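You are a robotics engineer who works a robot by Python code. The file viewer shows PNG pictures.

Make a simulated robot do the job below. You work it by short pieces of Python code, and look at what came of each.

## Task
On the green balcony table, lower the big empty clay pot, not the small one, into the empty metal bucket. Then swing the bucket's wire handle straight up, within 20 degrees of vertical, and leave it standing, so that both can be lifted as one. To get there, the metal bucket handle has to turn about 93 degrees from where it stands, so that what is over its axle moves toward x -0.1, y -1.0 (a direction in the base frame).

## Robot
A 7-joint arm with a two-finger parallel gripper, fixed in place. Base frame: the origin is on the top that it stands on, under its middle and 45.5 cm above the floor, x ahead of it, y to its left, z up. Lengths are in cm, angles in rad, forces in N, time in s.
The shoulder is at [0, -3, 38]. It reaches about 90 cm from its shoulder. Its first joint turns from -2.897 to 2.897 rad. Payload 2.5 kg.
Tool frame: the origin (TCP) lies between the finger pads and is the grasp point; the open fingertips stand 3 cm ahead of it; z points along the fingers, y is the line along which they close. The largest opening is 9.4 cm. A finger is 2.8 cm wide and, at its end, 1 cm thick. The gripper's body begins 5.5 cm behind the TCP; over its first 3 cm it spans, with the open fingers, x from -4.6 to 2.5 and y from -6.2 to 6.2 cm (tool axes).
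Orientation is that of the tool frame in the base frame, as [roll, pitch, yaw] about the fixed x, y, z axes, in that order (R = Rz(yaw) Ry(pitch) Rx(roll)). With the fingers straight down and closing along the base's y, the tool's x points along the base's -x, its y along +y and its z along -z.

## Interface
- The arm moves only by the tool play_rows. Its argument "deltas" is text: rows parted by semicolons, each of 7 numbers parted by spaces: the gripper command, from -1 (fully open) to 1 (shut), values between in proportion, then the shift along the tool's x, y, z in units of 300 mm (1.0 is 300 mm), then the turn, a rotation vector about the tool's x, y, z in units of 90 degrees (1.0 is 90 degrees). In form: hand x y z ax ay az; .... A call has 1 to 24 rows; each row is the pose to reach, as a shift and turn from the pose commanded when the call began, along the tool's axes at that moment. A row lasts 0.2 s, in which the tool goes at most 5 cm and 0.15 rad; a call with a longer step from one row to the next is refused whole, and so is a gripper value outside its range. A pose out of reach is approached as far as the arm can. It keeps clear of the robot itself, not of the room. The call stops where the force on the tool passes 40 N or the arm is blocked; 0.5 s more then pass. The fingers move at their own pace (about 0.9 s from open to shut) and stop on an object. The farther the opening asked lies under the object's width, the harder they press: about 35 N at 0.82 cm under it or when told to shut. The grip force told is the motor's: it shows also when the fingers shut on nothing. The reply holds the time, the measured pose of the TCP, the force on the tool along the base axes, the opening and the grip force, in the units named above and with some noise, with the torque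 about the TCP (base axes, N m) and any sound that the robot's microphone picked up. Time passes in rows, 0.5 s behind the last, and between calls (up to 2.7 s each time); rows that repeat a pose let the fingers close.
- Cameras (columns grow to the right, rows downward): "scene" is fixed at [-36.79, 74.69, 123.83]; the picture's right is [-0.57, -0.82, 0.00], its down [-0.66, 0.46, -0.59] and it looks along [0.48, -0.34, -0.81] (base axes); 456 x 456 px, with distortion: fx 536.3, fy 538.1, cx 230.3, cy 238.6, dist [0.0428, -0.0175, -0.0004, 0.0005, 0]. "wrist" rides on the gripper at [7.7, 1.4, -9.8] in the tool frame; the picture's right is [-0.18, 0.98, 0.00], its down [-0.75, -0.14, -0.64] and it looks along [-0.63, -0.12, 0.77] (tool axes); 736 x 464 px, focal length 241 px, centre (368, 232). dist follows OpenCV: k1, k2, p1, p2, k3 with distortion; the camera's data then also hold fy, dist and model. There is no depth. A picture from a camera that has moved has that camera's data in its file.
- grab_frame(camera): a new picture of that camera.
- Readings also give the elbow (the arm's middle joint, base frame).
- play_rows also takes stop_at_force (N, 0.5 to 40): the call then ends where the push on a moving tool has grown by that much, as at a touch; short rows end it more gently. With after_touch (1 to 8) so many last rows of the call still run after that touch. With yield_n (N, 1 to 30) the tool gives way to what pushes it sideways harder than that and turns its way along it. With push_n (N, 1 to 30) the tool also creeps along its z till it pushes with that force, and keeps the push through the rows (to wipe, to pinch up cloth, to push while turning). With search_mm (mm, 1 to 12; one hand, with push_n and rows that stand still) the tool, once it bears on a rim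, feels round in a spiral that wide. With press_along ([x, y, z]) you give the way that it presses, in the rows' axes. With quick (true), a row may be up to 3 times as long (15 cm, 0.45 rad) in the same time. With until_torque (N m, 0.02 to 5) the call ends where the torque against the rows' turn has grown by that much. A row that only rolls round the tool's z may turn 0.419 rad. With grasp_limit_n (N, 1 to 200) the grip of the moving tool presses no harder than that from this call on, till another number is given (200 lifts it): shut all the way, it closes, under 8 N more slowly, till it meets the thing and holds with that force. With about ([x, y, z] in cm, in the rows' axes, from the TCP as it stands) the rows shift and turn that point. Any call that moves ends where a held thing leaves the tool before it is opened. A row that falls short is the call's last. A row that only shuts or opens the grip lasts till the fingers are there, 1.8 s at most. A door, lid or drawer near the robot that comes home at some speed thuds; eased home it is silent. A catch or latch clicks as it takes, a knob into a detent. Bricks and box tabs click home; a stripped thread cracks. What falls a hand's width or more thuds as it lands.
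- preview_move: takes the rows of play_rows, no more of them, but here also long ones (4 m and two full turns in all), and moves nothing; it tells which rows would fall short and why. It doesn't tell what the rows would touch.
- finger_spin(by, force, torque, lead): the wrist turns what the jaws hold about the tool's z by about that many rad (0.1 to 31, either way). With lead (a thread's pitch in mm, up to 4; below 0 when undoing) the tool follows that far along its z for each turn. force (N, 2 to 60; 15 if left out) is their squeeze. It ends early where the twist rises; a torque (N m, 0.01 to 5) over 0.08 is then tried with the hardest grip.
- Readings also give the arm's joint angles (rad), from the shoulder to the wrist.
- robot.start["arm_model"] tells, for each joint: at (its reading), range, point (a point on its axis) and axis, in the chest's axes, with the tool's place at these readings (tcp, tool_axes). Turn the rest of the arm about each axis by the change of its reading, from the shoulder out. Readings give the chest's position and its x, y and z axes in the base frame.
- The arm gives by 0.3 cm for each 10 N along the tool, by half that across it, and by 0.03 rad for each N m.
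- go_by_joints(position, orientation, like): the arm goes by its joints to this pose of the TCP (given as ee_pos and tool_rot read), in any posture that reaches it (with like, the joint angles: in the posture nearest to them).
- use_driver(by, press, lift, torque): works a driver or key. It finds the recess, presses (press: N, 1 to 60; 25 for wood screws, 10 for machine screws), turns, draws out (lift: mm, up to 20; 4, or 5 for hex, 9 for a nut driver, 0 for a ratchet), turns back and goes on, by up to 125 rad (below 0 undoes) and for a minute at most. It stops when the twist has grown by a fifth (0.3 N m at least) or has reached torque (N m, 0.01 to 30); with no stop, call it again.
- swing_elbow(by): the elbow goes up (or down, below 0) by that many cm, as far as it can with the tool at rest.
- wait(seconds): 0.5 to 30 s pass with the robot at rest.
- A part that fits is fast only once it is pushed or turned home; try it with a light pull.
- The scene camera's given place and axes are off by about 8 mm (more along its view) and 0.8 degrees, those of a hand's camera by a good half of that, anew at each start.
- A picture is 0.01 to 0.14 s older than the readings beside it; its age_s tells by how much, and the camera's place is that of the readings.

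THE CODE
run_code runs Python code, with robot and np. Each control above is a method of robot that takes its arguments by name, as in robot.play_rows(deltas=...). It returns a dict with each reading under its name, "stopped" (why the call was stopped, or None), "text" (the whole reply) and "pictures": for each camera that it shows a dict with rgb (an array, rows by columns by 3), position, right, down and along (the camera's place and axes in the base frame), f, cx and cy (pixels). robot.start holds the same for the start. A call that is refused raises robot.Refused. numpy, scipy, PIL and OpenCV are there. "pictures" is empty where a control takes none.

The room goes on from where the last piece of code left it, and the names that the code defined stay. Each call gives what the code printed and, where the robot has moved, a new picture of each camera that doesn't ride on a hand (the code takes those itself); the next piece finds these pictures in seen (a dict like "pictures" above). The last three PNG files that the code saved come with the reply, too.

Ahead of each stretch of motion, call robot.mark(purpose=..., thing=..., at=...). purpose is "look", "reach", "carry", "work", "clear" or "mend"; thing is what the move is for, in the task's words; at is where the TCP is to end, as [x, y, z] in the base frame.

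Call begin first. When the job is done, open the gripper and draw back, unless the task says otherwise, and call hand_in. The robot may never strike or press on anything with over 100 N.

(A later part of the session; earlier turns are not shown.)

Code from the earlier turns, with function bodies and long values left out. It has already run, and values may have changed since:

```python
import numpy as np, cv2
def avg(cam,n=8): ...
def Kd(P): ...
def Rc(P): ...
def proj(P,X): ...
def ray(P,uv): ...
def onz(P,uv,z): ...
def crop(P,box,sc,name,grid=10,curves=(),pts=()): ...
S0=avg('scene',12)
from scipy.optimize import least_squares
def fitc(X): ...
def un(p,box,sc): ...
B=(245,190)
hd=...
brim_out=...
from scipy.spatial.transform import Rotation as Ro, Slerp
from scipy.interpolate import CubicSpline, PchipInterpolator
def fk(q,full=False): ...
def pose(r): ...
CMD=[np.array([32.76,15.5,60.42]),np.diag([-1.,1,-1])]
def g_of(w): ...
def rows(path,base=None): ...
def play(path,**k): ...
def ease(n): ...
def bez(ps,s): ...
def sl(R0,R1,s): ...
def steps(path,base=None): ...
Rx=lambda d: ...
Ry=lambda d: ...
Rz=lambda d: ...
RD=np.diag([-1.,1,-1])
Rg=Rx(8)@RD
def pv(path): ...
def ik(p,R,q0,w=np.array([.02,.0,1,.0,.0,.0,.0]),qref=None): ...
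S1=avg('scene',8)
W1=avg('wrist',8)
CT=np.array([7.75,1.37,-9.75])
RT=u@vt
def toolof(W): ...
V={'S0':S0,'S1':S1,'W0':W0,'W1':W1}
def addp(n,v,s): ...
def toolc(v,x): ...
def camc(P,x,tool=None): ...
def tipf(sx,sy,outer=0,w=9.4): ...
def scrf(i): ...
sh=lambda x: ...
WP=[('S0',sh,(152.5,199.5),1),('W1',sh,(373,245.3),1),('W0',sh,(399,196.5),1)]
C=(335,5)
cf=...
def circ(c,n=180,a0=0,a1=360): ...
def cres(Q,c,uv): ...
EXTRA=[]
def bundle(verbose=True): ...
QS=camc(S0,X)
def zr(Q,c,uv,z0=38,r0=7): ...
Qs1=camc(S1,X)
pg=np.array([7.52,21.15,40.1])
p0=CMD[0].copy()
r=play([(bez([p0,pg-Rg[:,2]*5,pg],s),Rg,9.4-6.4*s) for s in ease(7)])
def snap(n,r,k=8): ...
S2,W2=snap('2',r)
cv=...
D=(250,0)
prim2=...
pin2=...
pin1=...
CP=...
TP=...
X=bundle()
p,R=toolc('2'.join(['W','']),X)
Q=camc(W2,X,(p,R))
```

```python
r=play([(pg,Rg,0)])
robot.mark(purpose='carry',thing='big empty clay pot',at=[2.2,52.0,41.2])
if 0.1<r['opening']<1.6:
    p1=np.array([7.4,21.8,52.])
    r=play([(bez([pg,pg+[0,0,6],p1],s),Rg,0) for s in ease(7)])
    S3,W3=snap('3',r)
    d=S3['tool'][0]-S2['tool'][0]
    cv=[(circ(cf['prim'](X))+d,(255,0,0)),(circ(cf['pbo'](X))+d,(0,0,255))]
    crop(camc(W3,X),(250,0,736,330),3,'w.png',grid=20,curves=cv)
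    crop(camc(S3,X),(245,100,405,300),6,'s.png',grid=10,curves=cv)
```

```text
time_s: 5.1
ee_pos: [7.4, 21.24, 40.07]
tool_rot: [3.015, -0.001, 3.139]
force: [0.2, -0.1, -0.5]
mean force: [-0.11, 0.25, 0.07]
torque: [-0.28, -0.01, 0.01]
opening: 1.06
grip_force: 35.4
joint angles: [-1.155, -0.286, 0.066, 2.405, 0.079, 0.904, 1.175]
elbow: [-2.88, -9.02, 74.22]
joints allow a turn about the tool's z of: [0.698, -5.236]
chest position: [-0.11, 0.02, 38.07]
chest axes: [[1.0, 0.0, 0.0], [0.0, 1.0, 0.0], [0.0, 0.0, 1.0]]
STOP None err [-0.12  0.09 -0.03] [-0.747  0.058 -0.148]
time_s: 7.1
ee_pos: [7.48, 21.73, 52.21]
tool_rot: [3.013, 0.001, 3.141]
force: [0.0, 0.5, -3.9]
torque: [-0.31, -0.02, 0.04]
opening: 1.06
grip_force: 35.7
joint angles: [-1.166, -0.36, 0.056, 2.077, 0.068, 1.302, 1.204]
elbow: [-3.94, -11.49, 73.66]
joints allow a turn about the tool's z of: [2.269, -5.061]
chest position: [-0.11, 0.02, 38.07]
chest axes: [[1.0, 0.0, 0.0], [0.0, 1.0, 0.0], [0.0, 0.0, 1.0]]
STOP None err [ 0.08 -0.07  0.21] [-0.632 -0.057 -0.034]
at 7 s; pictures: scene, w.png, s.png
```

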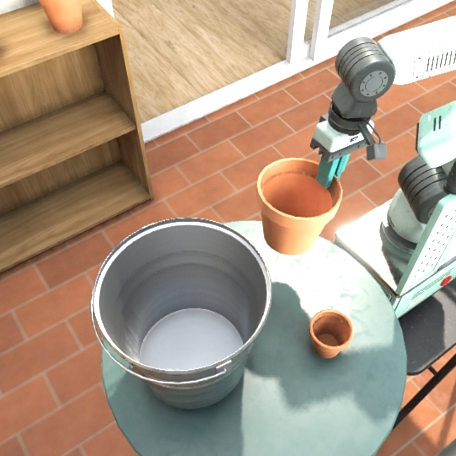

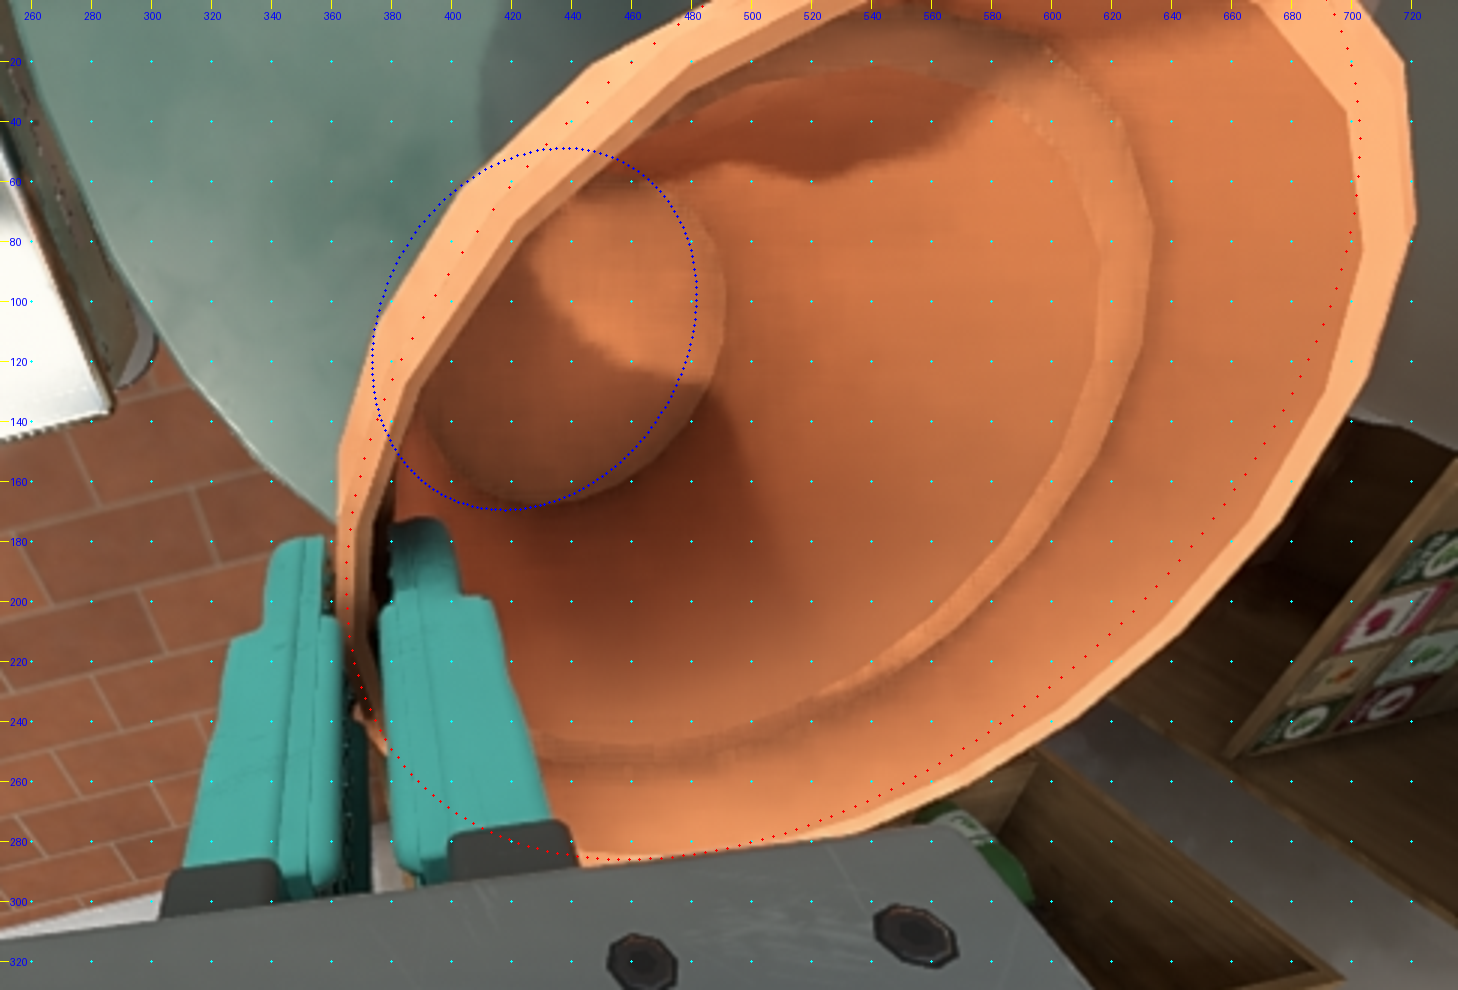

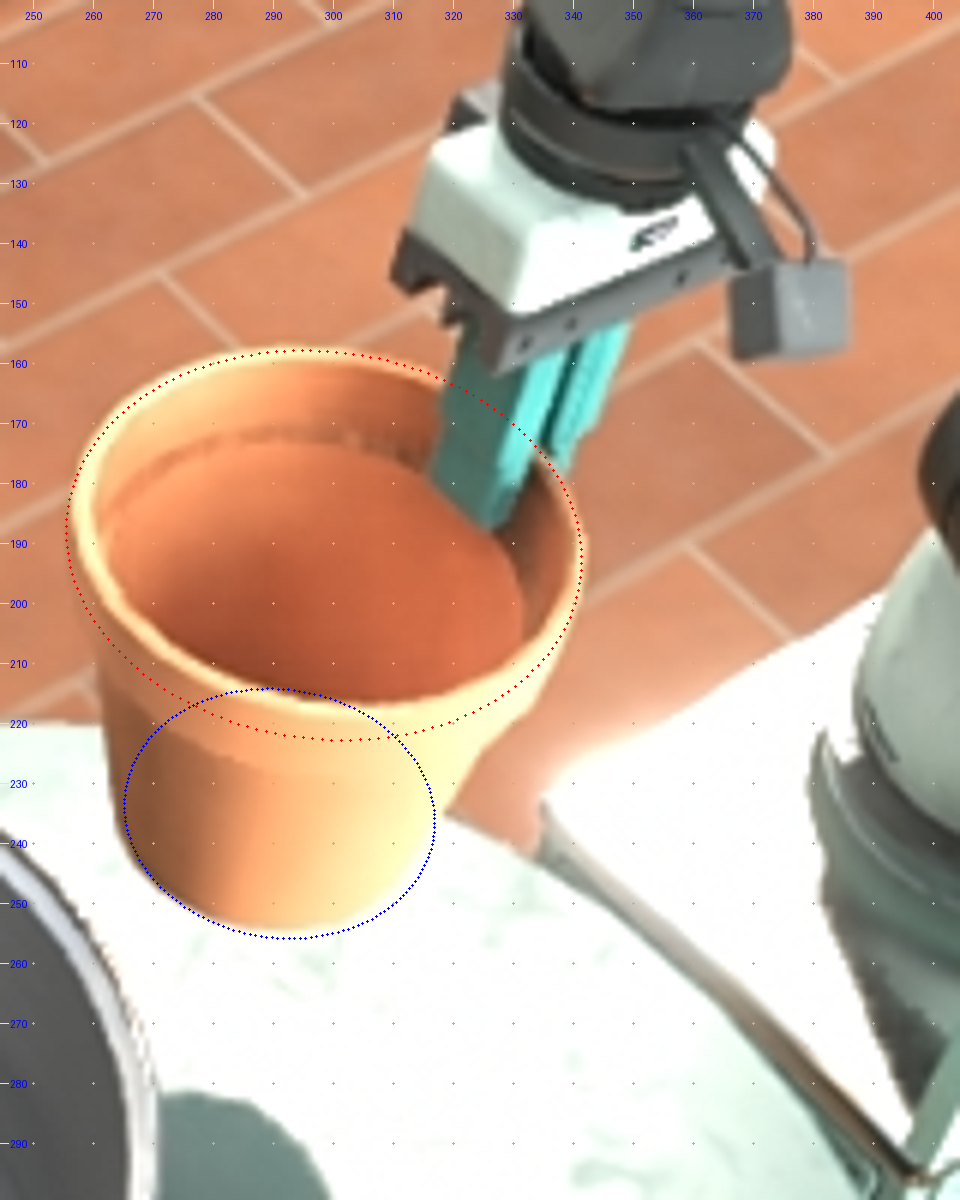

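```python
pin3=un([(1346,110),(1364,248),(1325,392),(1250,520),(1160,618),(1062,698),(960,765),(860,812),(770,840),(358,535),(405,380),(515,220),(680,62)],D,3)
pbi3=un([(430,440),(480,490),(560,505),(630,482),(690,425),(722,350),(724,280),(700,220),(650,185)],D,3)
Q=camc(W3,X); p3,R3=W3['tool']; piv=np.array([7.45,21.4,38.2])
def moved(Q,v):
    Rr=Ro.from_rotvec([v[3],v[4],0]).as_matrix(); Q2=dict(Q); Q2['position']=Rr.T@(Q['position']-piv-d-v[:3])+piv
    Q2['right'],Q2['down'],Q2['along']=Rc(Q)@Rr; return Q2
s=least_squares(lambda v:np.r_[cres(moved(Q,v),cf['pin'](X),pin3),cres(moved(Q,v),cf['pbi'](X),pbi3)],np.zeros(5)); print(s.x[:3],np.degrees(s.x[3:]),s.fun)
Rr=Ro.from_rotvec([*s.x[3:],0]).as_matrix()
def pot_tool(P): return ((P-piv)@Rr.T+piv+d+s.x[:3]-p3)@R3
POT=pot_tool(np.r_[circ(cf['pbo'](X),36),circ(np.r_[X['pot'],31,6.1],36),circ(np.r_[X['pot'],36.3,7.4],36),circ(cf['prim'](X),36)])
pbT=pot_tool(np.r_[X['pot'],X['tab'][2]]); print(pbT)
def box(x,y,z,n=4): return np.array([[a,b,c] for a in np.linspace(*x,n) for b in np.linspace(*y,n) for c in np.linspace(*z,n)])
camb=CT+box((-1.4,1.4),(-1.4,1.4),(-2.6,0.3),3)@RT
BODY=np.r_[box((-2.5,2.5),(-5,5),(-5.5,-11.5),5),box((-4.8,-2.5),(-2.5,2.5),(-7,-11.5),3),camb,circ([0,0,-13,4.2],16),circ([0,0,-17,4.5],16),circ([0,0,-20.5,5.5],16)]
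def bclear(P):
    r=np.hypot(*(P[:,:2]-X['buc']).T); z=P[:,2]; a=np.array([X['bbi'][1],X['tab'][2]+X['bbi'][0]]); b=np.array([X['bin'][1],X['bin'][0]])
    pt=np.c_[r,z]; t=np.clip((pt-a)@(b-a)/((b-a)@(b-a)),0,1)
    return min(np.linalg.norm(pt-a-t[:,None]*(b-a),axis=1).min(),(np.linalg.norm(pt-b-[.5,0],axis=1)-.5).min())
tl=8-np.degrees(s.x[3]); Rp=Ry(-np.degrees(s.x[4]))@Rx(tl)@RD; print(tl)
for ex in (0,.5,1):
  for e in (1.5,2,2.5,3):
    pf=np.r_[X['buc']+[ex,e],26.8]-Rx(-.63)@Rp@pbT
    print(ex,e,pf,round(bclear(pf+POT@(Rx(-.63)@Rp).T),2),round(bclear(pf+BODY@Rp.T),2))
```

```text
[ 0.001 -0.182 -0.175] [ 4.342 -0.379] [ 1.347 -0.863 -1.503 -1.347  0.143  1.321  0.962  0.729  0.484 -0.056 -0.142  1.194 -1.197 -1.376 -0.063  0.156 -0.629 -0.562  0.17   0.382 -0.263  0.339]
[-0.068  6.327 14.917]
3.6576454219004058
0 1.5 [ 1.861 51.571 41.363] 2.5 1.27
0 2 [ 1.861 52.071 41.363] 2.0 1.67
0 2.5 [ 1.861 52.571 41.363] 1.51 1.84
0 3 [ 1.861 53.071 41.363] 1.01 2.01
0.5 1.5 [ 2.361 51.571 41.363] 2.43 1.15
0.5 2 [ 2.361 52.071 41.363] 1.95 1.63
0.5 2.5 [ 2.361 52.571 41.363] 1.47 2.1
0.5 3 [ 2.361 53.071 41.363] 0.97 2.41
1 1.5 [ 2.861 51.571 41.363] 2.22 1.01
1 2 [ 2.861 52.071 41.363] 1.78 1.48
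1 2.5 [ 2.861 52.571 41.363] 1.33 1.95
1 3 [ 2.861 53.071 41.363] 0.86 2.41
at 7 s; pictures: none, as the robot has not moved
```

```python
def spline(pts,n,e=None):
    pts=np.array(pts,float); t=np.r_[0,np.cumsum(np.linalg.norm(np.diff(pts,axis=0),axis=1))]; cs=CubicSpline(t/t[-1],pts,bc_type='natural')
    u=np.linspace(0,1,500); P=cs(u); L=np.r_[0,np.cumsum(np.linalg.norm(np.diff(P,axis=0),axis=1))]
    ss=ease(n) if e is None else e
    return cs(np.interp(ss*L[-1],L,u)),ss
P,ss=spline([CMD[0],[7.0,24.5,62],[5.8,31,68.2],[4.0,40,68.8],[2.8,47,64.5],[2.3,51.3,56]],16)
path=[(p,sl(Rg,Rp,np.clip((s-.7)/.3,0,1)*.8),0) for p,s in zip(P,ss)]
for p,R,_ in path: print(p,round(bclear(p+POT@R.T),1),round(bclear(p+BODY@R.T),1),round(np.linalg.norm(p-20.5*R[:,2]-[0,-3,38]),1))
print(steps(path),pv(path+[(np.array([2.2,52.2,50]),Rp,0),(np.array([2.2,52.2,40]),Rp,0)]))
```

```text
[ 7.376 22.006 53.356] 6.9 19.1 42.6
[ 7.335 22.339 55.327] 6.7 19.7 44.4
[ 7.26  22.885 57.803] 6.9 20.7 46.8
[ 7.111 23.836 60.625] 6.1 21.8 49.7
[ 6.835 25.456 63.528] 4.8 23.0 52.9
[ 6.401 27.861 66.175] 2.8 23.9 56.4
[ 5.801 30.995 68.198] 3.2 24.4 59.6
[ 5.063 34.653 69.205] 3.9 24.4 62.4
[ 4.301 38.445 69.131] 3.5 23.7 64.4
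[ 3.627 42.017 68.093] 2.7 22.2 65.8
[ 3.098 45.09  66.288] 4.0 20.1 66.6
[ 2.735 47.447 63.959] 5.8 17.5 66.8
[ 2.525 49.042 61.45 ] 6.2 15.0 66.5
[ 2.41  50.102 59.149] 6.2 12.7 66.0
[ 2.342 50.827 57.288] 5.4 11.0 65.5
[ 2.3 51.3 56. ] 4.5 9.8 65.3
[3.869 0.014] every row is in reach
at 7 s; pictures: scene
```

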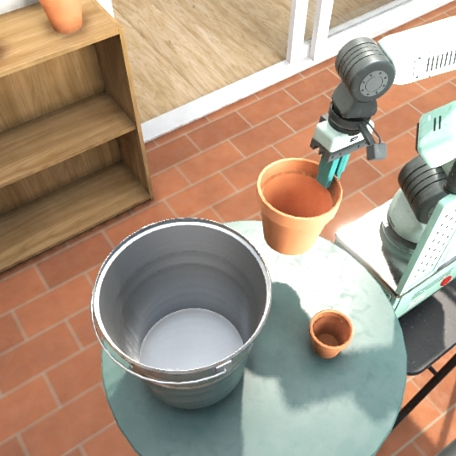

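```python
robot.mark(purpose='carry',thing='big empty clay pot',at=[2.2,52.2,41.3])
P,ss=spline([CMD[0],[7.0,24.2,62],[5.8,31,68.4],[4.0,40,68.9],[2.8,47,64.5],[2.3,51.3,56]],18)
path=[(p,sl(Rg,Rp,np.clip((s-.7)/.3,0,1)*.8),0) for p,s in zip(P,ss)]
r=play(path)
S4,W4=snap('4',r)
p,R=S4['tool']
cv=[(p+POT@R.T,(0,255,0)),(circ(cf['bin'](X)),(255,0,0)),(circ(cf['bbi'](X)),(0,0,255))]
crop(camc(W4,X),(0,0,736,464),2,'w.png',grid=50,curves=cv)
crop(camc(S4,X),(80,170,300,420),5,'s.png',grid=20,curves=cv)
```

```text
time_s: 12.1
ee_pos: [2.29, 51.16, 55.95]
tool_rot: [3.059, -0.002, 3.139]
force: [0.1, 0.2, -3.6]
torque: [-0.29, -0.02, -0.01]
opening: 1.06
grip_force: 35.3
joint angles: [-1.138, 0.595, 0.815, 0.923, -0.443, 1.684, 1.772]
elbow: [7.0, 18.56, 66.94]
joints allow a turn about the tool's z of: [1.222, -5.061]
chest position: [-0.11, 0.02, 38.07]
chest axes: [[1.0, 0.0, 0.0], [0.0, 1.0, -0.0001], [0.0, 0.0001, 1.0]]
STOP None err [-0.01 -0.14 -0.05] [ 0.206 -0.189 -0.152]
at 12 s; pictures: scene, w.png, s.png
```

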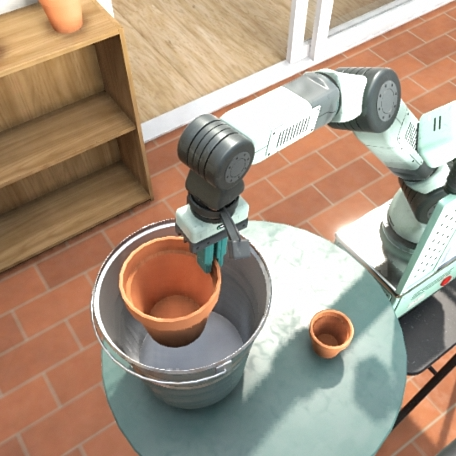

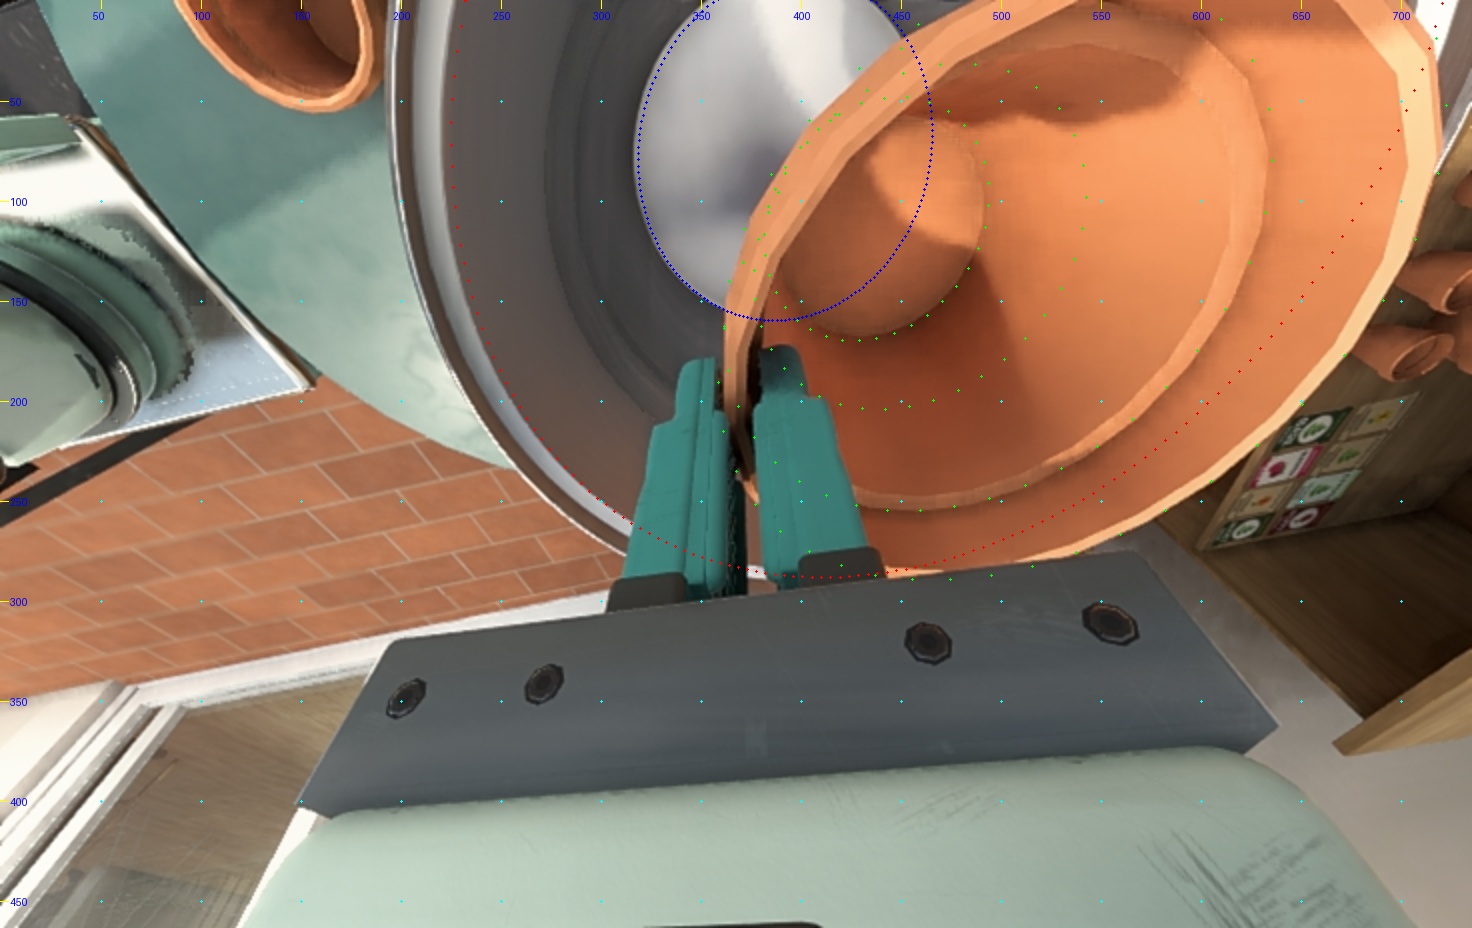

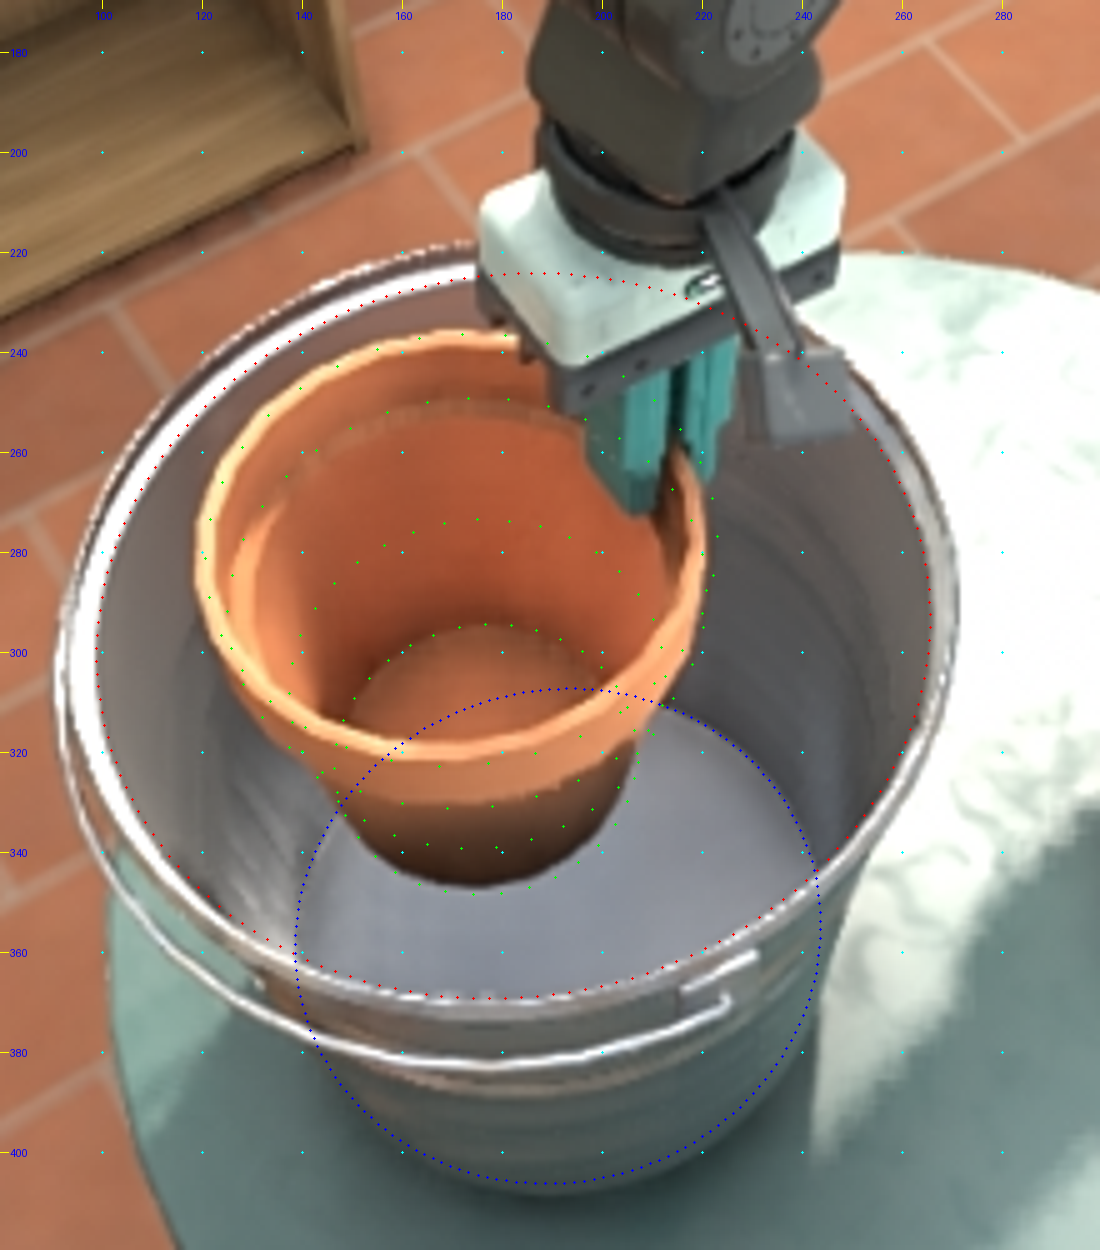

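```python
p0=CMD[0].copy(); p1=np.array([2.2,52.0,43.0])
r=play([(bez([p0,[2.2,52.0,51],p1],s),sl(CMD[1],Rp,min(1,2*s)),0) for s in ease(7)])
if not r['stopped'] and r['force'][2]<-2:
    r=play([(p1-[0,0,dz],Rp,0) for dz in np.arange(.22,3.3,.22)],stop_at_force=3)
S5,W5=snap('5',r)
p,R=S5['tool']
cv=[(p+POT@R.T,(0,255,0)),(circ(cf['bin'](X)),(255,0,0)),(circ(cf['bbi'](X)),(0,0,255))]
crop(camc(W5,X),(0,0,736,464),2,'w.png',grid=50,curves=cv[::2])
crop(camc(S5,X),(80,170,300,420),5,'s.png',grid=20,curves=cv)
```

```text
time_s: 13.9
ee_pos: [2.24, 51.96, 43.11]
tool_rot: [3.079, -0.001, 3.139]
force: [-0.6, 0.1, -4.3]
torque: [-0.28, 0.02, 0.02]
opening: 1.06
grip_force: 34.4
joint angles: [-1.049, 0.634, 0.819, 1.302, -0.469, 1.333, 1.85]
elbow: [9.79, 18.95, 66.05]
joints allow a turn about the tool's z of: [1.222, -5.236]
chest position: [-0.11, 0.02, 38.07]
chest axes: [[1.0, 0.0, 0.0], [0.0, 1.0, -0.0001], [0.0, 0.0001, 1.0]]
STOP None err [ 0.04 -0.04  0.11] [-0.072 -0.321 -0.148]
time_s: 17.1
ee_pos: [2.22, 51.86, 40.56]
tool_rot: [3.075, -0.002, 3.14]
force: [1.0, 0.1, -3.2]
torque: [-0.3, -0.05, -0.02]
opening: 1.06
grip_force: 35.2
joint angles: [-1.045, 0.644, 0.801, 1.361, -0.48, 1.262, 1.864]
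elbow: [9.75, 19.11, 65.35]
joints allow a turn about the tool's z of: [1.222, -5.236]
chest position: [-0.11, 0.02, 38.07]
chest axes: [[1.0, 0.0, 0.0], [0.0, 1.0, -0.0001], [0.0, 0.0001, 1.0]]
stopped in row 13: the force on the tool changed by as much as was asked; the commanded pose now lies on the row's line, as far along as the tool got
STOP stopped in row 13: the force on the tool changed by as much as was asked; the commanded pose now lies on the row's line, as far along as the tool got err [ 0.02 -0.14  0.64] [ 0.158 -0.264 -0.092]
at 17 s; pictures: scene, w.png, s.png
```

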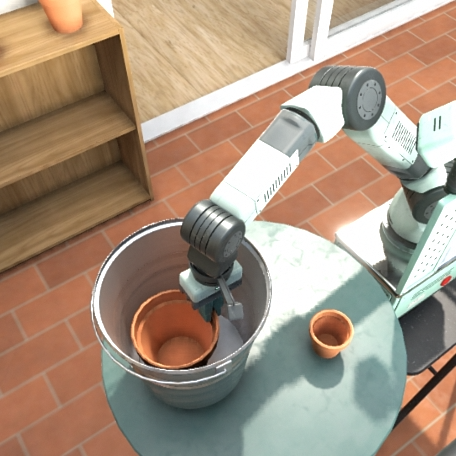

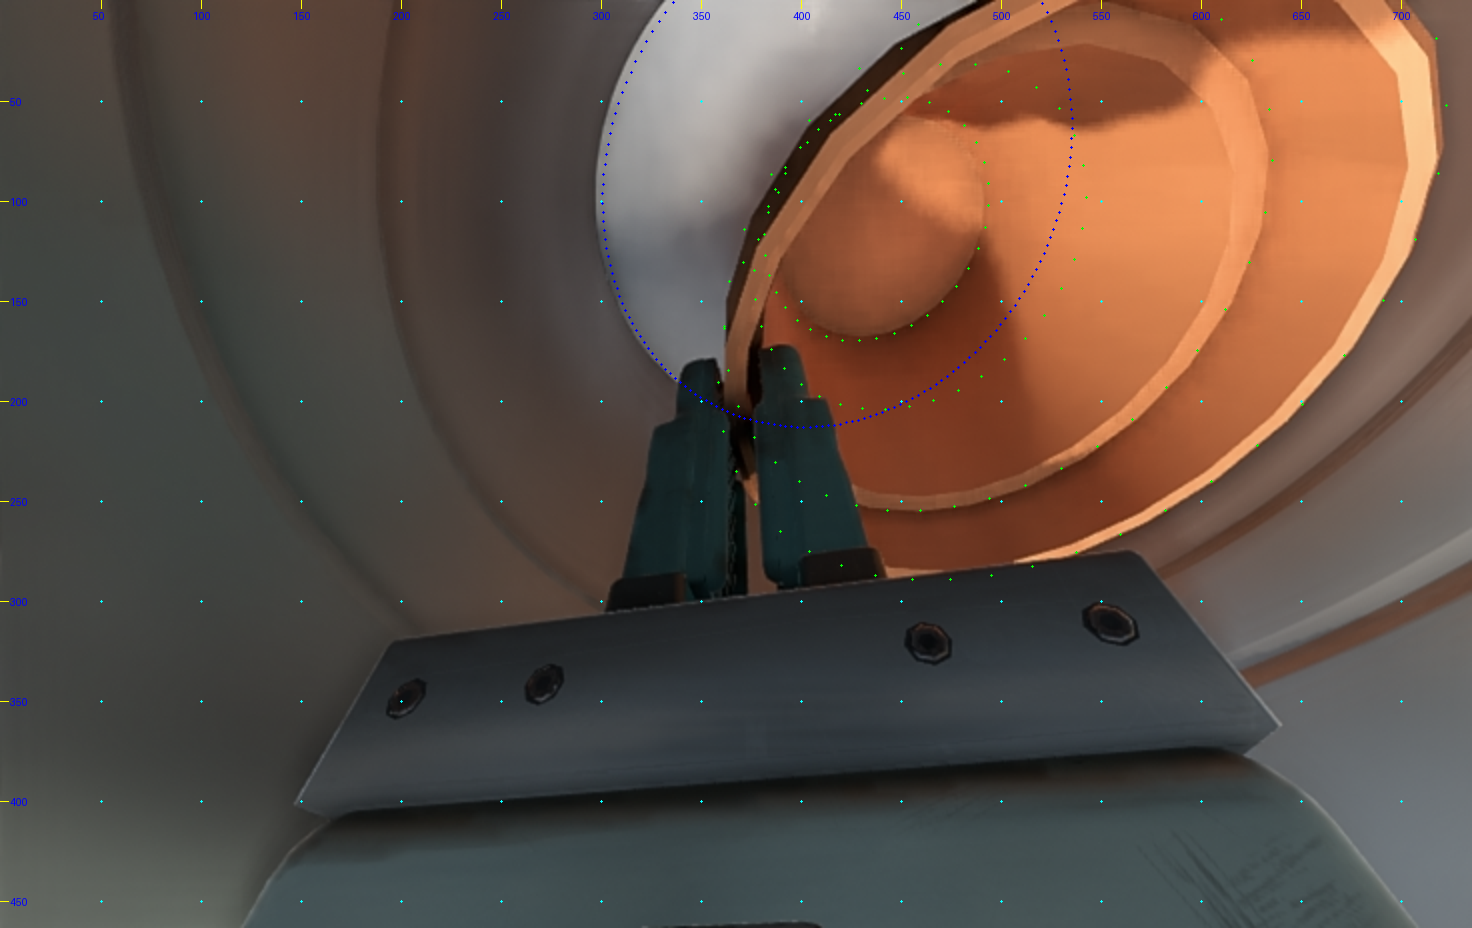

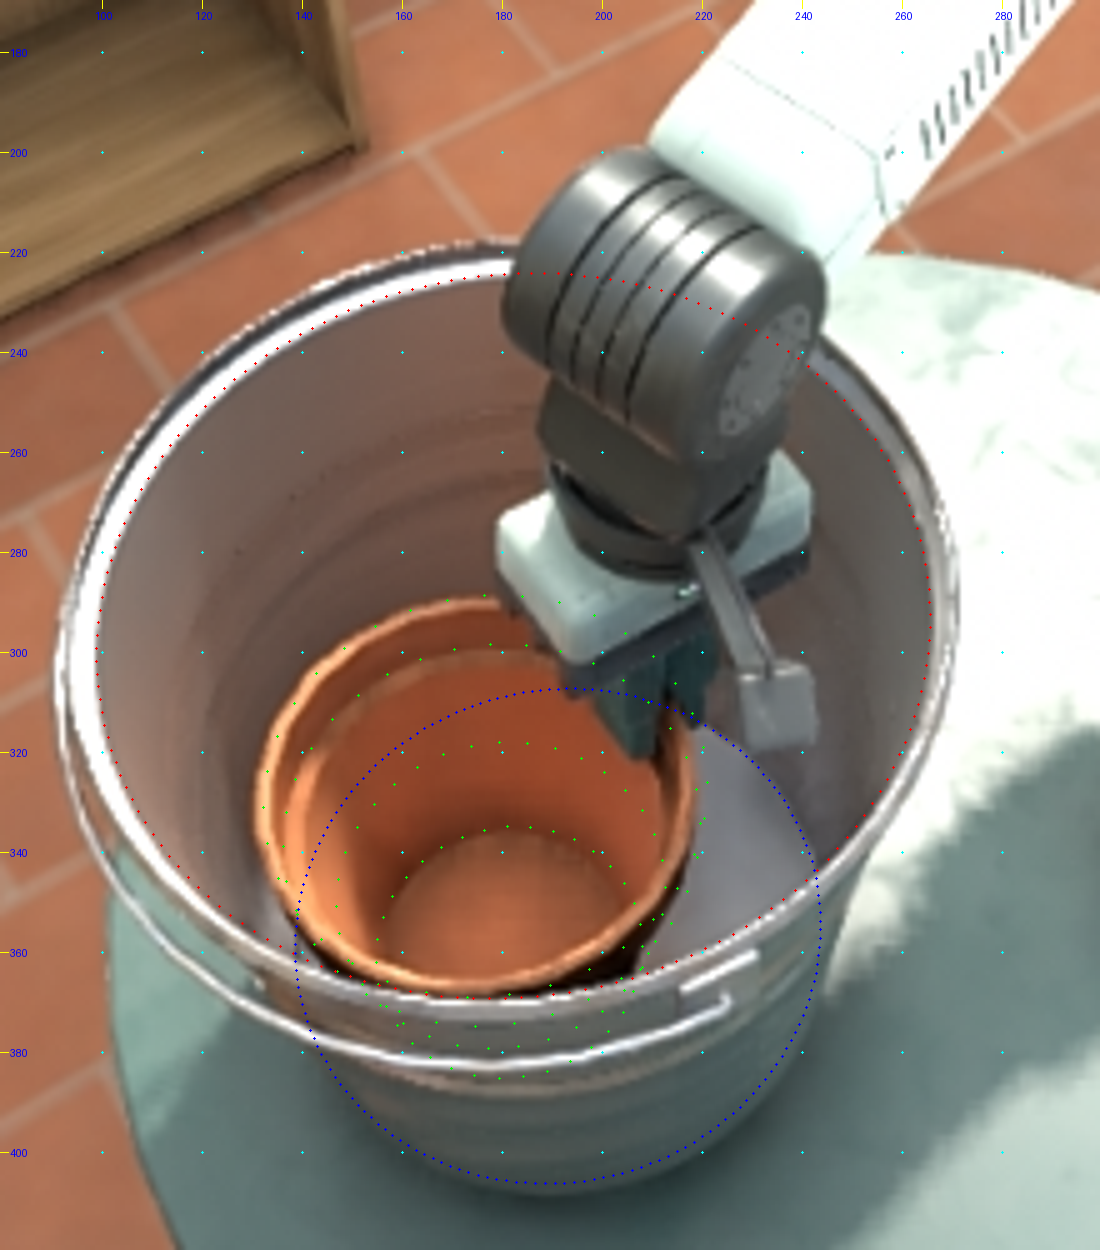

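```python
CMD[:]=[np.array([2.2,52.0,40.56]),Rp]
crop(W4,(170,0,400,300),4,'a.png',grid=10)
crop(W4,(660,0,736,120),9,'b.png',grid=10)
crop(S4,(170,190,255,280),12,'c.png',grid=10)
```

```text
at 17 s; pictures: a.png, b.png, c.png
```

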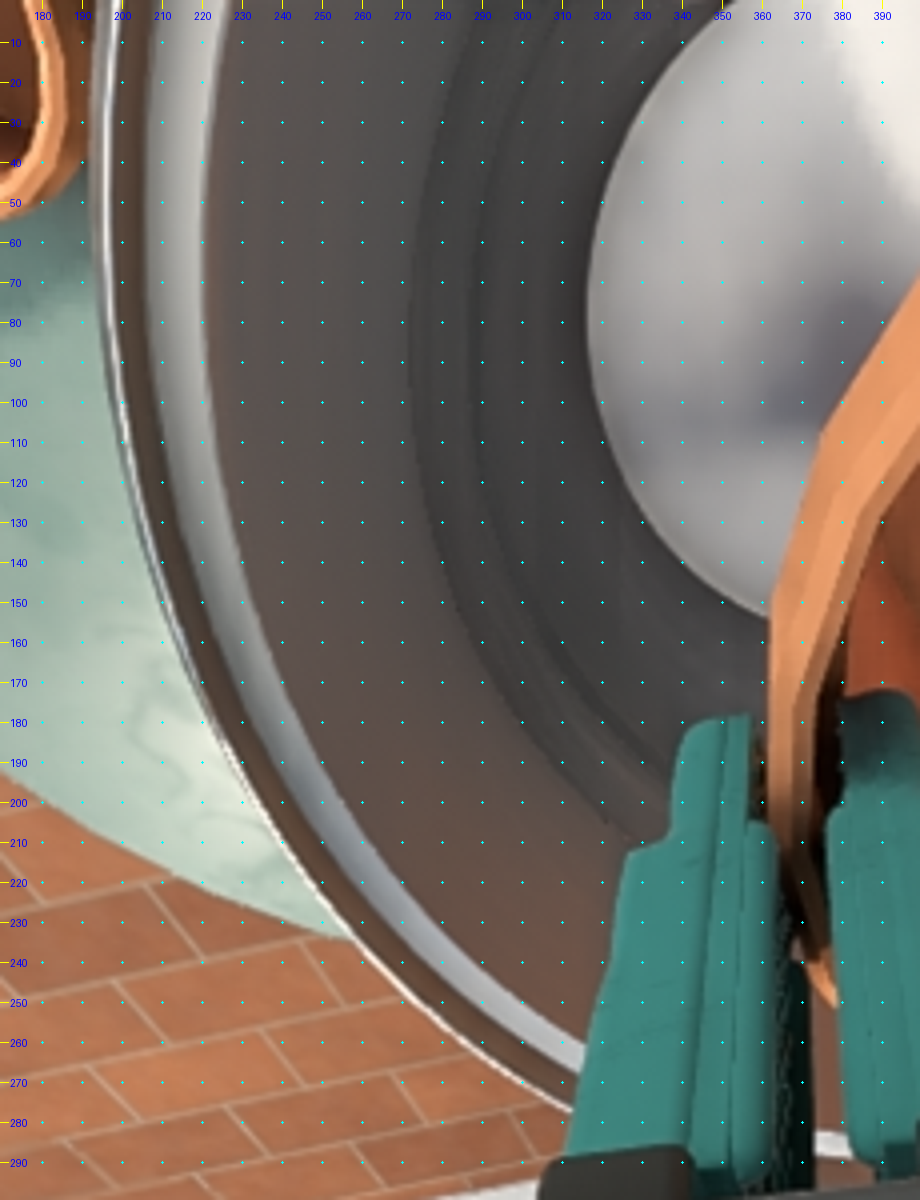

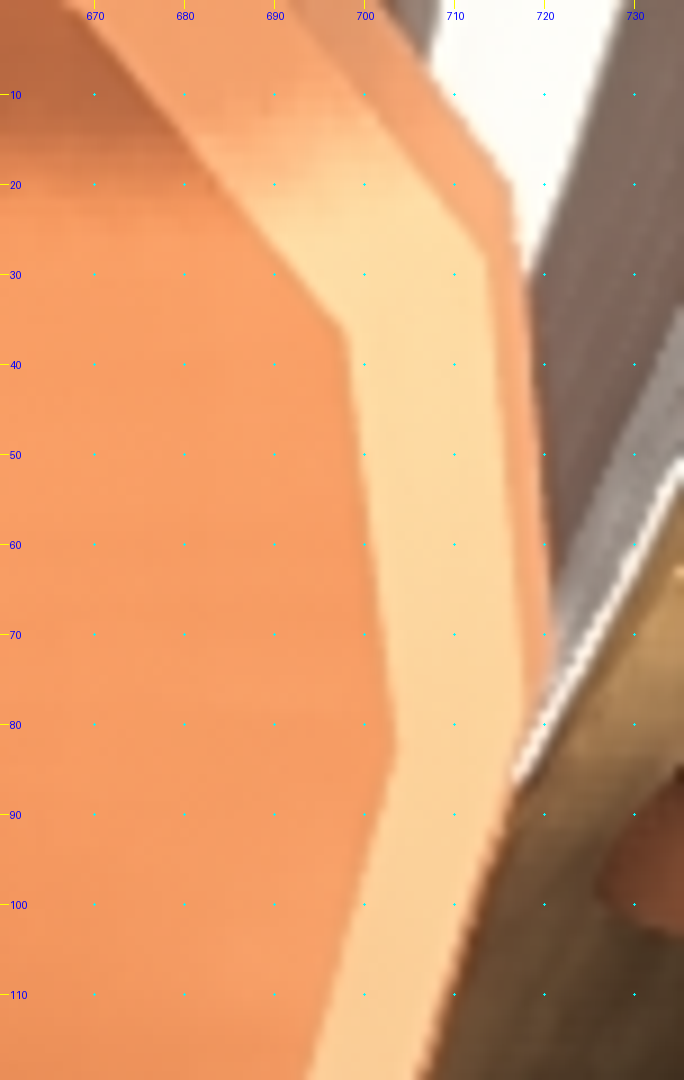

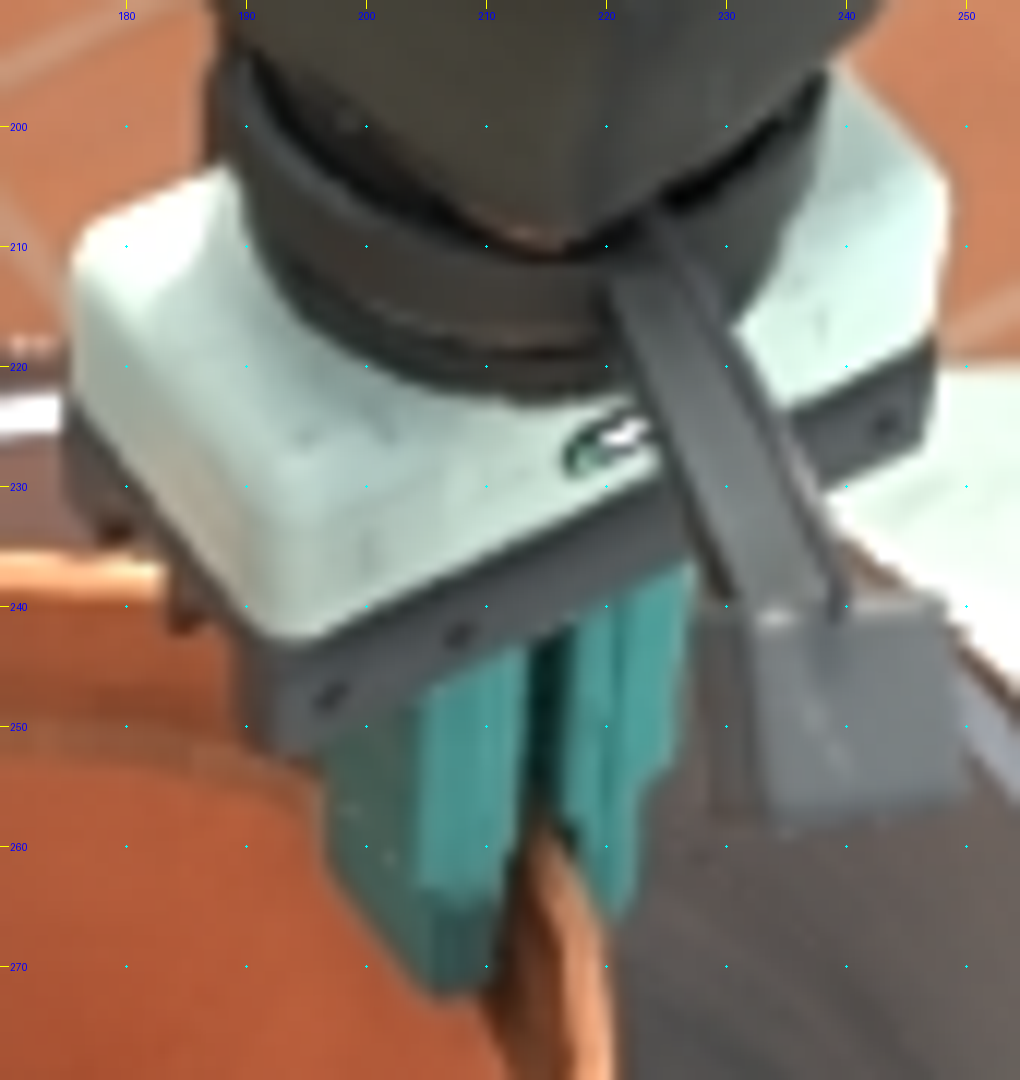

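```python
E=(170,0);F=(660,0)
bin4=np.r_[un([(227,5),(212,110),(204,240),(206,370),(222,500),(250,630),(295,750),(355,850),(430,935),(510,1000),(580,1043)],E,4),un([(438,10),(432,55)],F,9)]
bwo4=np.r_[un([(157,5),(148,110),(146,240),(152,370),(175,510),(212,645),(265,770),(332,875),(410,958),(500,1027),(575,1072)],E,4),un([(615,10),(580,130),(535,260)],F,9)]
bead4=np.r_[un([(97,5),(89,150),(93,290),(106,410),(130,530),(165,640),(215,750),(285,860),(350,940),(450,1032),(565,1112)],E,4),un([(680,490),(600,655),(530,775)],F,9)]
bbi4=un([(725,6),(660,70),(612,165),(588,280),(592,390),(618,480),(670,555),(760,615)],E,4)
bbi5=un([(655,3),(625,50),(603,120),(596,200),(605,270),(632,335),(675,385)],(0,0),2)
def raycirc(Q,uv,c,e1,e2,Rr,a0=0,a1=360):
    # signed distance (cm) of each pixel's ray from a circle, + outside; also range and angle
    D_=ray(Q,uv); o=Q['position']; a=np.radians(np.linspace(a0,a1,181))
    pt=lambda a:c+Rr*(np.cos(a)[...,None]*e1+np.sin(a)[...,None]*e2)
    v=pt(a)-o; dd=(v**2).sum(1)[None]-(D_@v.T)**2; dd[(D_@v.T)<0]=1e9; aa=a[dd.argmin(1)]
    for _ in range(6):
        v=pt(aa)-o; t=Rr*(-np.sin(aa)[:,None]*e1+np.cos(aa)[:,None]*e2); k=c-pt(aa)
        vp=v-D_*(v*D_).sum(1)[:,None]; tp=t-D_*(t*D_).sum(1)[:,None]
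        aa=aa-np.clip((vp*tp).sum(1)/np.maximum((tp*tp).sum(1)+(vp*k).sum(1),1),-.03,.03)
    v=pt(aa)-o; t=-np.sin(aa)[:,None]*e1+np.cos(aa)[:,None]*e2
    n=np.cross(D_,t); n/=np.linalg.norm(n,axis=1)[:,None]; n*=np.sign((n*(pt(aa)-c)).sum(1))[:,None]
    return -(v*n).sum(1),np.linalg.norm(v,axis=1),np.degrees(aa)
EX,EY,EZ=np.eye(3)
addp('bead',[50.7,13.6,.45],[5,5,.5]); addp('bwo',[13.5],5); cf['bwo']=lambda x:np.r_[x['buc'],x['bin'][0],x['bwo']]
addp('hnd',[49,14.4,-5.7,-3],[5,5,2,.4])
def hframe(x,al=None):
    z,Rr,yaw,a0=x['hnd']; M=Rz(yaw)@Rx(a0 if al is None else al); return np.r_[x['buc'],z],M[:,0],M[:,1],Rr
def beadres(v,uv,spx):
    def f(x,Q,T):
        dd,rg,_=raycirc(Q[v],uv,np.r_[x['buc'],x['bead'][0]],EX,EY,x['bead'][1]); return (dd-x['bead'][2])/rg*Q[v]['f']/spx
    return f
def wireres(v,uv,spx,al=None):
    def f(x,Q,T):
        dd,rg,_=raycirc(Q[v],uv,*hframe(x,None if al is None else x[al][0]),0,180); return dd/rg*Q[v]['f']/spx
    return f
CP+=[('W4','bin',bin4,1.2),('W4','bwo',bwo4,1.2),('W4','bbi',bbi4,1),('W5','bbi',bbi5,1)]
TP+=[('S4',scrf(0),(197,247.6),.4),('S4',scrf(1),(207.8,242.4),.4),('S4',scrf(3),(243.3,225),.4)]
EXTRA[:]=[('bead4',beadres('W4',bead4,1)),('bead0',beadres('S0',brim_out,.7)),('wire0',wireres('S0',hd[1:],.5))]
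def piv_m(x): c,e1,e2,Rr=hframe(x); return c-e1*Rr
WP.append(('S0',piv_m,(225.3,371.3),.8))
X=bundle()
```

```text
st [-1.162  0.813 -0.055] +- [0.205 0.162 0.229]
sr [ 0.002 -0.001 -0.   ] +- [0.002 0.002 0.002]
wt [-0.405 -0.29   0.673] +- [0.058 0.029 0.128]
wr [ 0.006 -0.001 -0.008] +- [0.002 0.002 0.003]
tip [1.362 0.077 2.927 0.948] +- [0.022 0.03  0.105 0.08 ]
scr [ 2.361  3.945  2.165 -6.415] +- [0.057 0.03  0.024 0.125]
tab [-2.077 45.029 25.834 29.96 ] +- [0.11  0.081 0.175 0.067]
pot [ 7.449 28.695] +- [0.068 0.051]
prim [39.518  7.636] +- [0.135 0.024]
pbo [5.101] +- [0.077]
pbi [0.972 4.534] +- [0.176 0.065]
buc [ 1.772 56.908] +- [0.08  0.056]
bin [50.882 13.023] +- [0.153 0.044]
bbi [ 0.65  10.304] +- [0.277 0.073]
bbo [10.199] +- [0.083]
shelf [98.026 20.198] +- [0.485 0.384]
e0 [-0.041  0.06  -0.061 -0.     0.001 -0.   ] +- [0.057 0.061 0.062 0.002 0.002 0.002]
e1 [ 0.016 -0.022  0.005 -0.    -0.    -0.001] +- [0.04  0.045 0.044 0.002 0.002 0.002]
e2 [ 0.012 -0.112  0.034 -0.    -0.     0.   ] +- [0.038 0.051 0.044 0.001 0.001 0.001]
pin [39.417  7.204] +- [0.138 0.031]
e3 [-0.  0. -0. -0. -0. -0.] +- [0.05  0.05  0.05  0.002 0.002 0.002]
e4 [-0.024  0.041  0.009  0.     0.     0.   ] +- [0.044 0.044 0.047 0.001 0.001 0.001]
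e5 [ 0.036  0.01  -0.008  0.    -0.    -0.   ] +- [0.048 0.044 0.05  0.001 0.001 0.001]
bead [51.553 13.217  0.628] +- [0.166 0.23  0.216]
bwo [13.683] +- [0.054]
hnd [50.035 14.556 -7.2   -3.143] +- [0.206 0.051 0.492 0.39 ]
[('prior', 0.6), ('tpW1', 0.6), ('tpW1', 0.6), ('tpW1', 0.2), ('tpW1', 0.1), ('tpS1', 0.4), ('tpS1', 0.1), ('tpS1', 0.2), ('tpS1', 0.2), ('tpS0', 0.4), ('tpS0', 0.4), ('tpS0', 0.7), ('tpS0', 0.5), ('tpW1', 0.2), ('tpW1', 0.3), ('tpW1', 0.4), ('tpW1', 0.5), ('tpS1', 0.5), ('tpS1', 0.5), ('tpS1', 0.3), ('tpS0', 0.5), ('tpS0', 0.6), ('tpW2', 0.4), ('tpW2', 0.6), ('tpS2', 0.5), ('tpS2', 0.1), ('tpS2', 0.4), ('tpS2', 0.4), ('tpS2', 0.5), ('tpS4', 0.4), ('tpS4', 0.2), ('tpS4', 0.6), ('wpS0', 0.3), ('wpW1', 0.0), ('wpW0', 0.4), ('wpS0', 0.6), ('tabS0', 0.8), ('tabW0', 0.4), ('tabW1', 1.6), ('primS0', 0.6), ('primW1', 1.5), ('pboS0', 0.4), ('pbiS0', 0.9), ('pbiW1', 0.3), ('binS0', 0.7), ('bbiS0', 0.8), ('bboS0', 1.0), ('bboW1', 0.2), ('primW2', 1.2), ('pinW2', 0.4), ('pinW1', 0.8), ('tabW2', 1.0), ('pbiW2', 0.5), ('binW4', 1.5), ('bwoW4', 1.2), ('bbiW4', 0.6), ('bbiW5', 1.0), ('bead4', 0.5), ('bead0', 0.7), ('wire0', 0.5)]
at 17 s; pictures: none, as the robot has not moved
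```

```python
def Kc(w): return np.array([X['tip'][0],-(w/2+X['tip'][1]),X['tip'][2]])
def hpose(al,rad,off,w,phi=40,de=22,ga=15):
    # lower finger's inner corner at radius rad, off above the handle's plane, handle at al degrees
    c,e1,e2,Rr=hframe(X,al); n=np.cross(e1,e2); f,d_,g=np.radians([phi,de,ga])
    rh=np.cos(f)*e1+np.sin(f)*e2; t=-np.sin(f)*e1+np.cos(f)*e2
    m=np.cos(g)*n-np.sin(g)*rh; wv=-np.cos(g)*rh-np.sin(g)*n; z=np.cos(d_)*t+np.sin(d_)*wv
    R=np.c_[np.cross(m,z),m,z]; return c+rad*rh+off*n-R@Kc(w),R,w
def FING(w): return np.r_[box((-1.4,1.4),(w/2,w/2+1),(1,3),3),box((-1.4,1.4),(-w/2,-w/2-1),(1,3),3),box((-1.6,1.6),(w/2,w/2+1.5),(1,-7),5),box((-1.6,1.6),(-w/2,-w/2-1.5),(1,-7),5)]
def bclear(P):
    r=np.hypot(*(P[:,:2]-X['buc']).T); z=P[:,2]; a=np.array([X['bbi'][1],X['tab'][2]+X['bbi'][0]]); b=np.array([X['bin'][1],X['bin'][0]])
    pt=np.c_[r,z]; t=np.clip((pt-a)@(b-a)/((b-a)@(b-a)),0,1)
    return min(np.linalg.norm(pt-a-t[:,None]*(b-a),axis=1).min()-.2,(np.linalg.norm(pt-X['bead'][[1,0]],axis=1)-X['bead'][2]).min())
def show(path):
    for p,R,w in path: print(p,R[:,2],round(w,1),'fing',round(bclear(p+FING(w)@R.T),2),'body',round(bclear(p+BODY@R.T),1),'reach',round(np.linalg.norm(p-20.5*R[:,2]-[0,-3,38]),1))
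pa=hpose(-3,17,-.9,5)
p0=CMD[0]-[0,0,.1]
P,ss=spline([p0,p0+[0,-.1,6],p0+[.4,-.1,12],[7,54,58.5],[14,58.5,58.5],[19,62,55.5],pa[0]],20)
def sm(s,a,b): t=np.clip((s-a)/(b-a),0,1); return .5*t+.5*(3*t*t-2*t**3)
out=[(p,sl(Rp,pa[1],sm(s,.27,1)),3.2+1.8*sm(s,.3,.6)) for p,s in zip(P,ss)]
sw=[hpose(-3,14.2,-.9,5),hpose(10,14.2,-.2,5),hpose(20,14.2,-.2,5)]+[hpose(a,12.8,-.2,1.2,phi=42,ga=0) for a in (30,45,60,75,90,95)]
show(out+sw); print(steps(out)); print(pv(out[1::2]+sw))
```

```text
[ 2.209 51.992 41.361] [-0.007  0.064 -0.998] 3.2 fing 3.4 body 1.3 reach 58.8
[ 2.218 51.979 42.617] [-0.007  0.064 -0.998] 3.2 fing 3.53 body 1.7 reach 59.3
[ 2.222 51.956 44.19 ] [-0.007  0.064 -0.998] 3.2 fing 3.68 body 1.8 reach 59.9
[ 2.207 51.913 46.039] [-0.007  0.064 -0.998] 3.2 fing 3.85 body 1.9 reach 60.8
[ 2.169 51.843 48.124] [-0.007  0.064 -0.998] 3.2 fing 4.02 body 2.3 reach 61.7
[ 2.242 51.807 50.406] [-0.007  0.064 -0.998] 3.2 fing 4.09 body 4.0 reach 62.8
[ 2.698 51.933 52.796] [-0.023  0.101 -0.995] 3.2 fing 4.26 body 5.9 reach 63.6
[ 3.724 52.332 55.102] [-0.065  0.185 -0.981] 3.5 fing 4.61 body 7.4 reach 63.8
[ 5.25  53.04  57.127] [-0.126  0.288 -0.949] 4.0 fing 5.18 body 8.5 reach 63.8
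[ 7.193 54.116 58.602] [-0.205  0.396 -0.895] 4.5 fing 5.34 body 8.9 reach 63.6
[ 9.372 55.529 59.21 ] [-0.298  0.496 -0.816] 4.9 fing 4.51 body 8.5 reach 63.4
[11.56  56.994 59.097] [-0.397  0.575 -0.715] 5.0 fing 3.06 body 7.5 reach 63.2
[13.69  58.321 58.593] [-0.495  0.627 -0.602] 5.0 fing 1.76 body 6.2 reach 63.3
[15.739 59.456 57.904] [-0.583  0.65  -0.488] 5.0 fing 1.27 body 5.7 reach 63.8
[17.546 60.53  57.017] [-0.655  0.651 -0.383] 5.0 fing 0.93 body 6.2 reach 64.8
[18.812 61.684 55.847] [-0.711  0.638 -0.294] 5.0 fing 1.93 body 7.0 reach 65.9
[19.203 62.874 54.506] [-0.752  0.62  -0.225] 5.0 fing 2.54 body 6.8 reach 66.9
[19.071 63.887 53.314] [-0.779  0.601 -0.175] 5.0 fing 3.07 body 6.0 reach 67.5
[18.827 64.678 52.368] [-0.797  0.587 -0.142] 5.0 fing 2.92 body 5.6 reach 68.1
[18.623 65.239 51.694] [-0.807  0.578 -0.122] 5.0 fing 2.56 body 5.4 reach 68.4
[16.27  63.725 51.788] [-0.807  0.578 -0.122] 5 fing 1.09 body 3.5 reach 66.0
[16.177 62.995 54.362] [-0.805  0.593 -0.013] 5 fing 0.21 body 3.6 reach 65.1
[16.068 62.131 55.659] [-0.806  0.588  0.072] 5 fing 0.59 body 3.6 reach 64.4
[15.305 62.384 54.701] [-0.844  0.489  0.219] 1.2 fing 0.21 body 3.1 reach 65.4
[15.123 60.944 56.387] [-0.853  0.42   0.31 ] 1.2 fing 1.62 body 3.2 reach 65.3
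[14.893 59.121 57.64 ] [-0.864  0.33   0.38 ] 1.2 fing 2.77 body 3.2 reach 65.3
[14.63  57.039 58.375] [-0.877  0.225  0.423] 1.2 fing 3.43 body 3.4 reach 65.4
[14.352 54.838 58.541] [-0.892  0.113  0.438] 1.2 fing 3.87 body 3.5 reach 65.4
[14.259 54.104 58.467] [-0.896  0.075  0.437] 1.2 fing 3.76 body 3.5 reach 65.5
[2.667 0.191]
every row is in reach
at 17 s; pictures: scene
```

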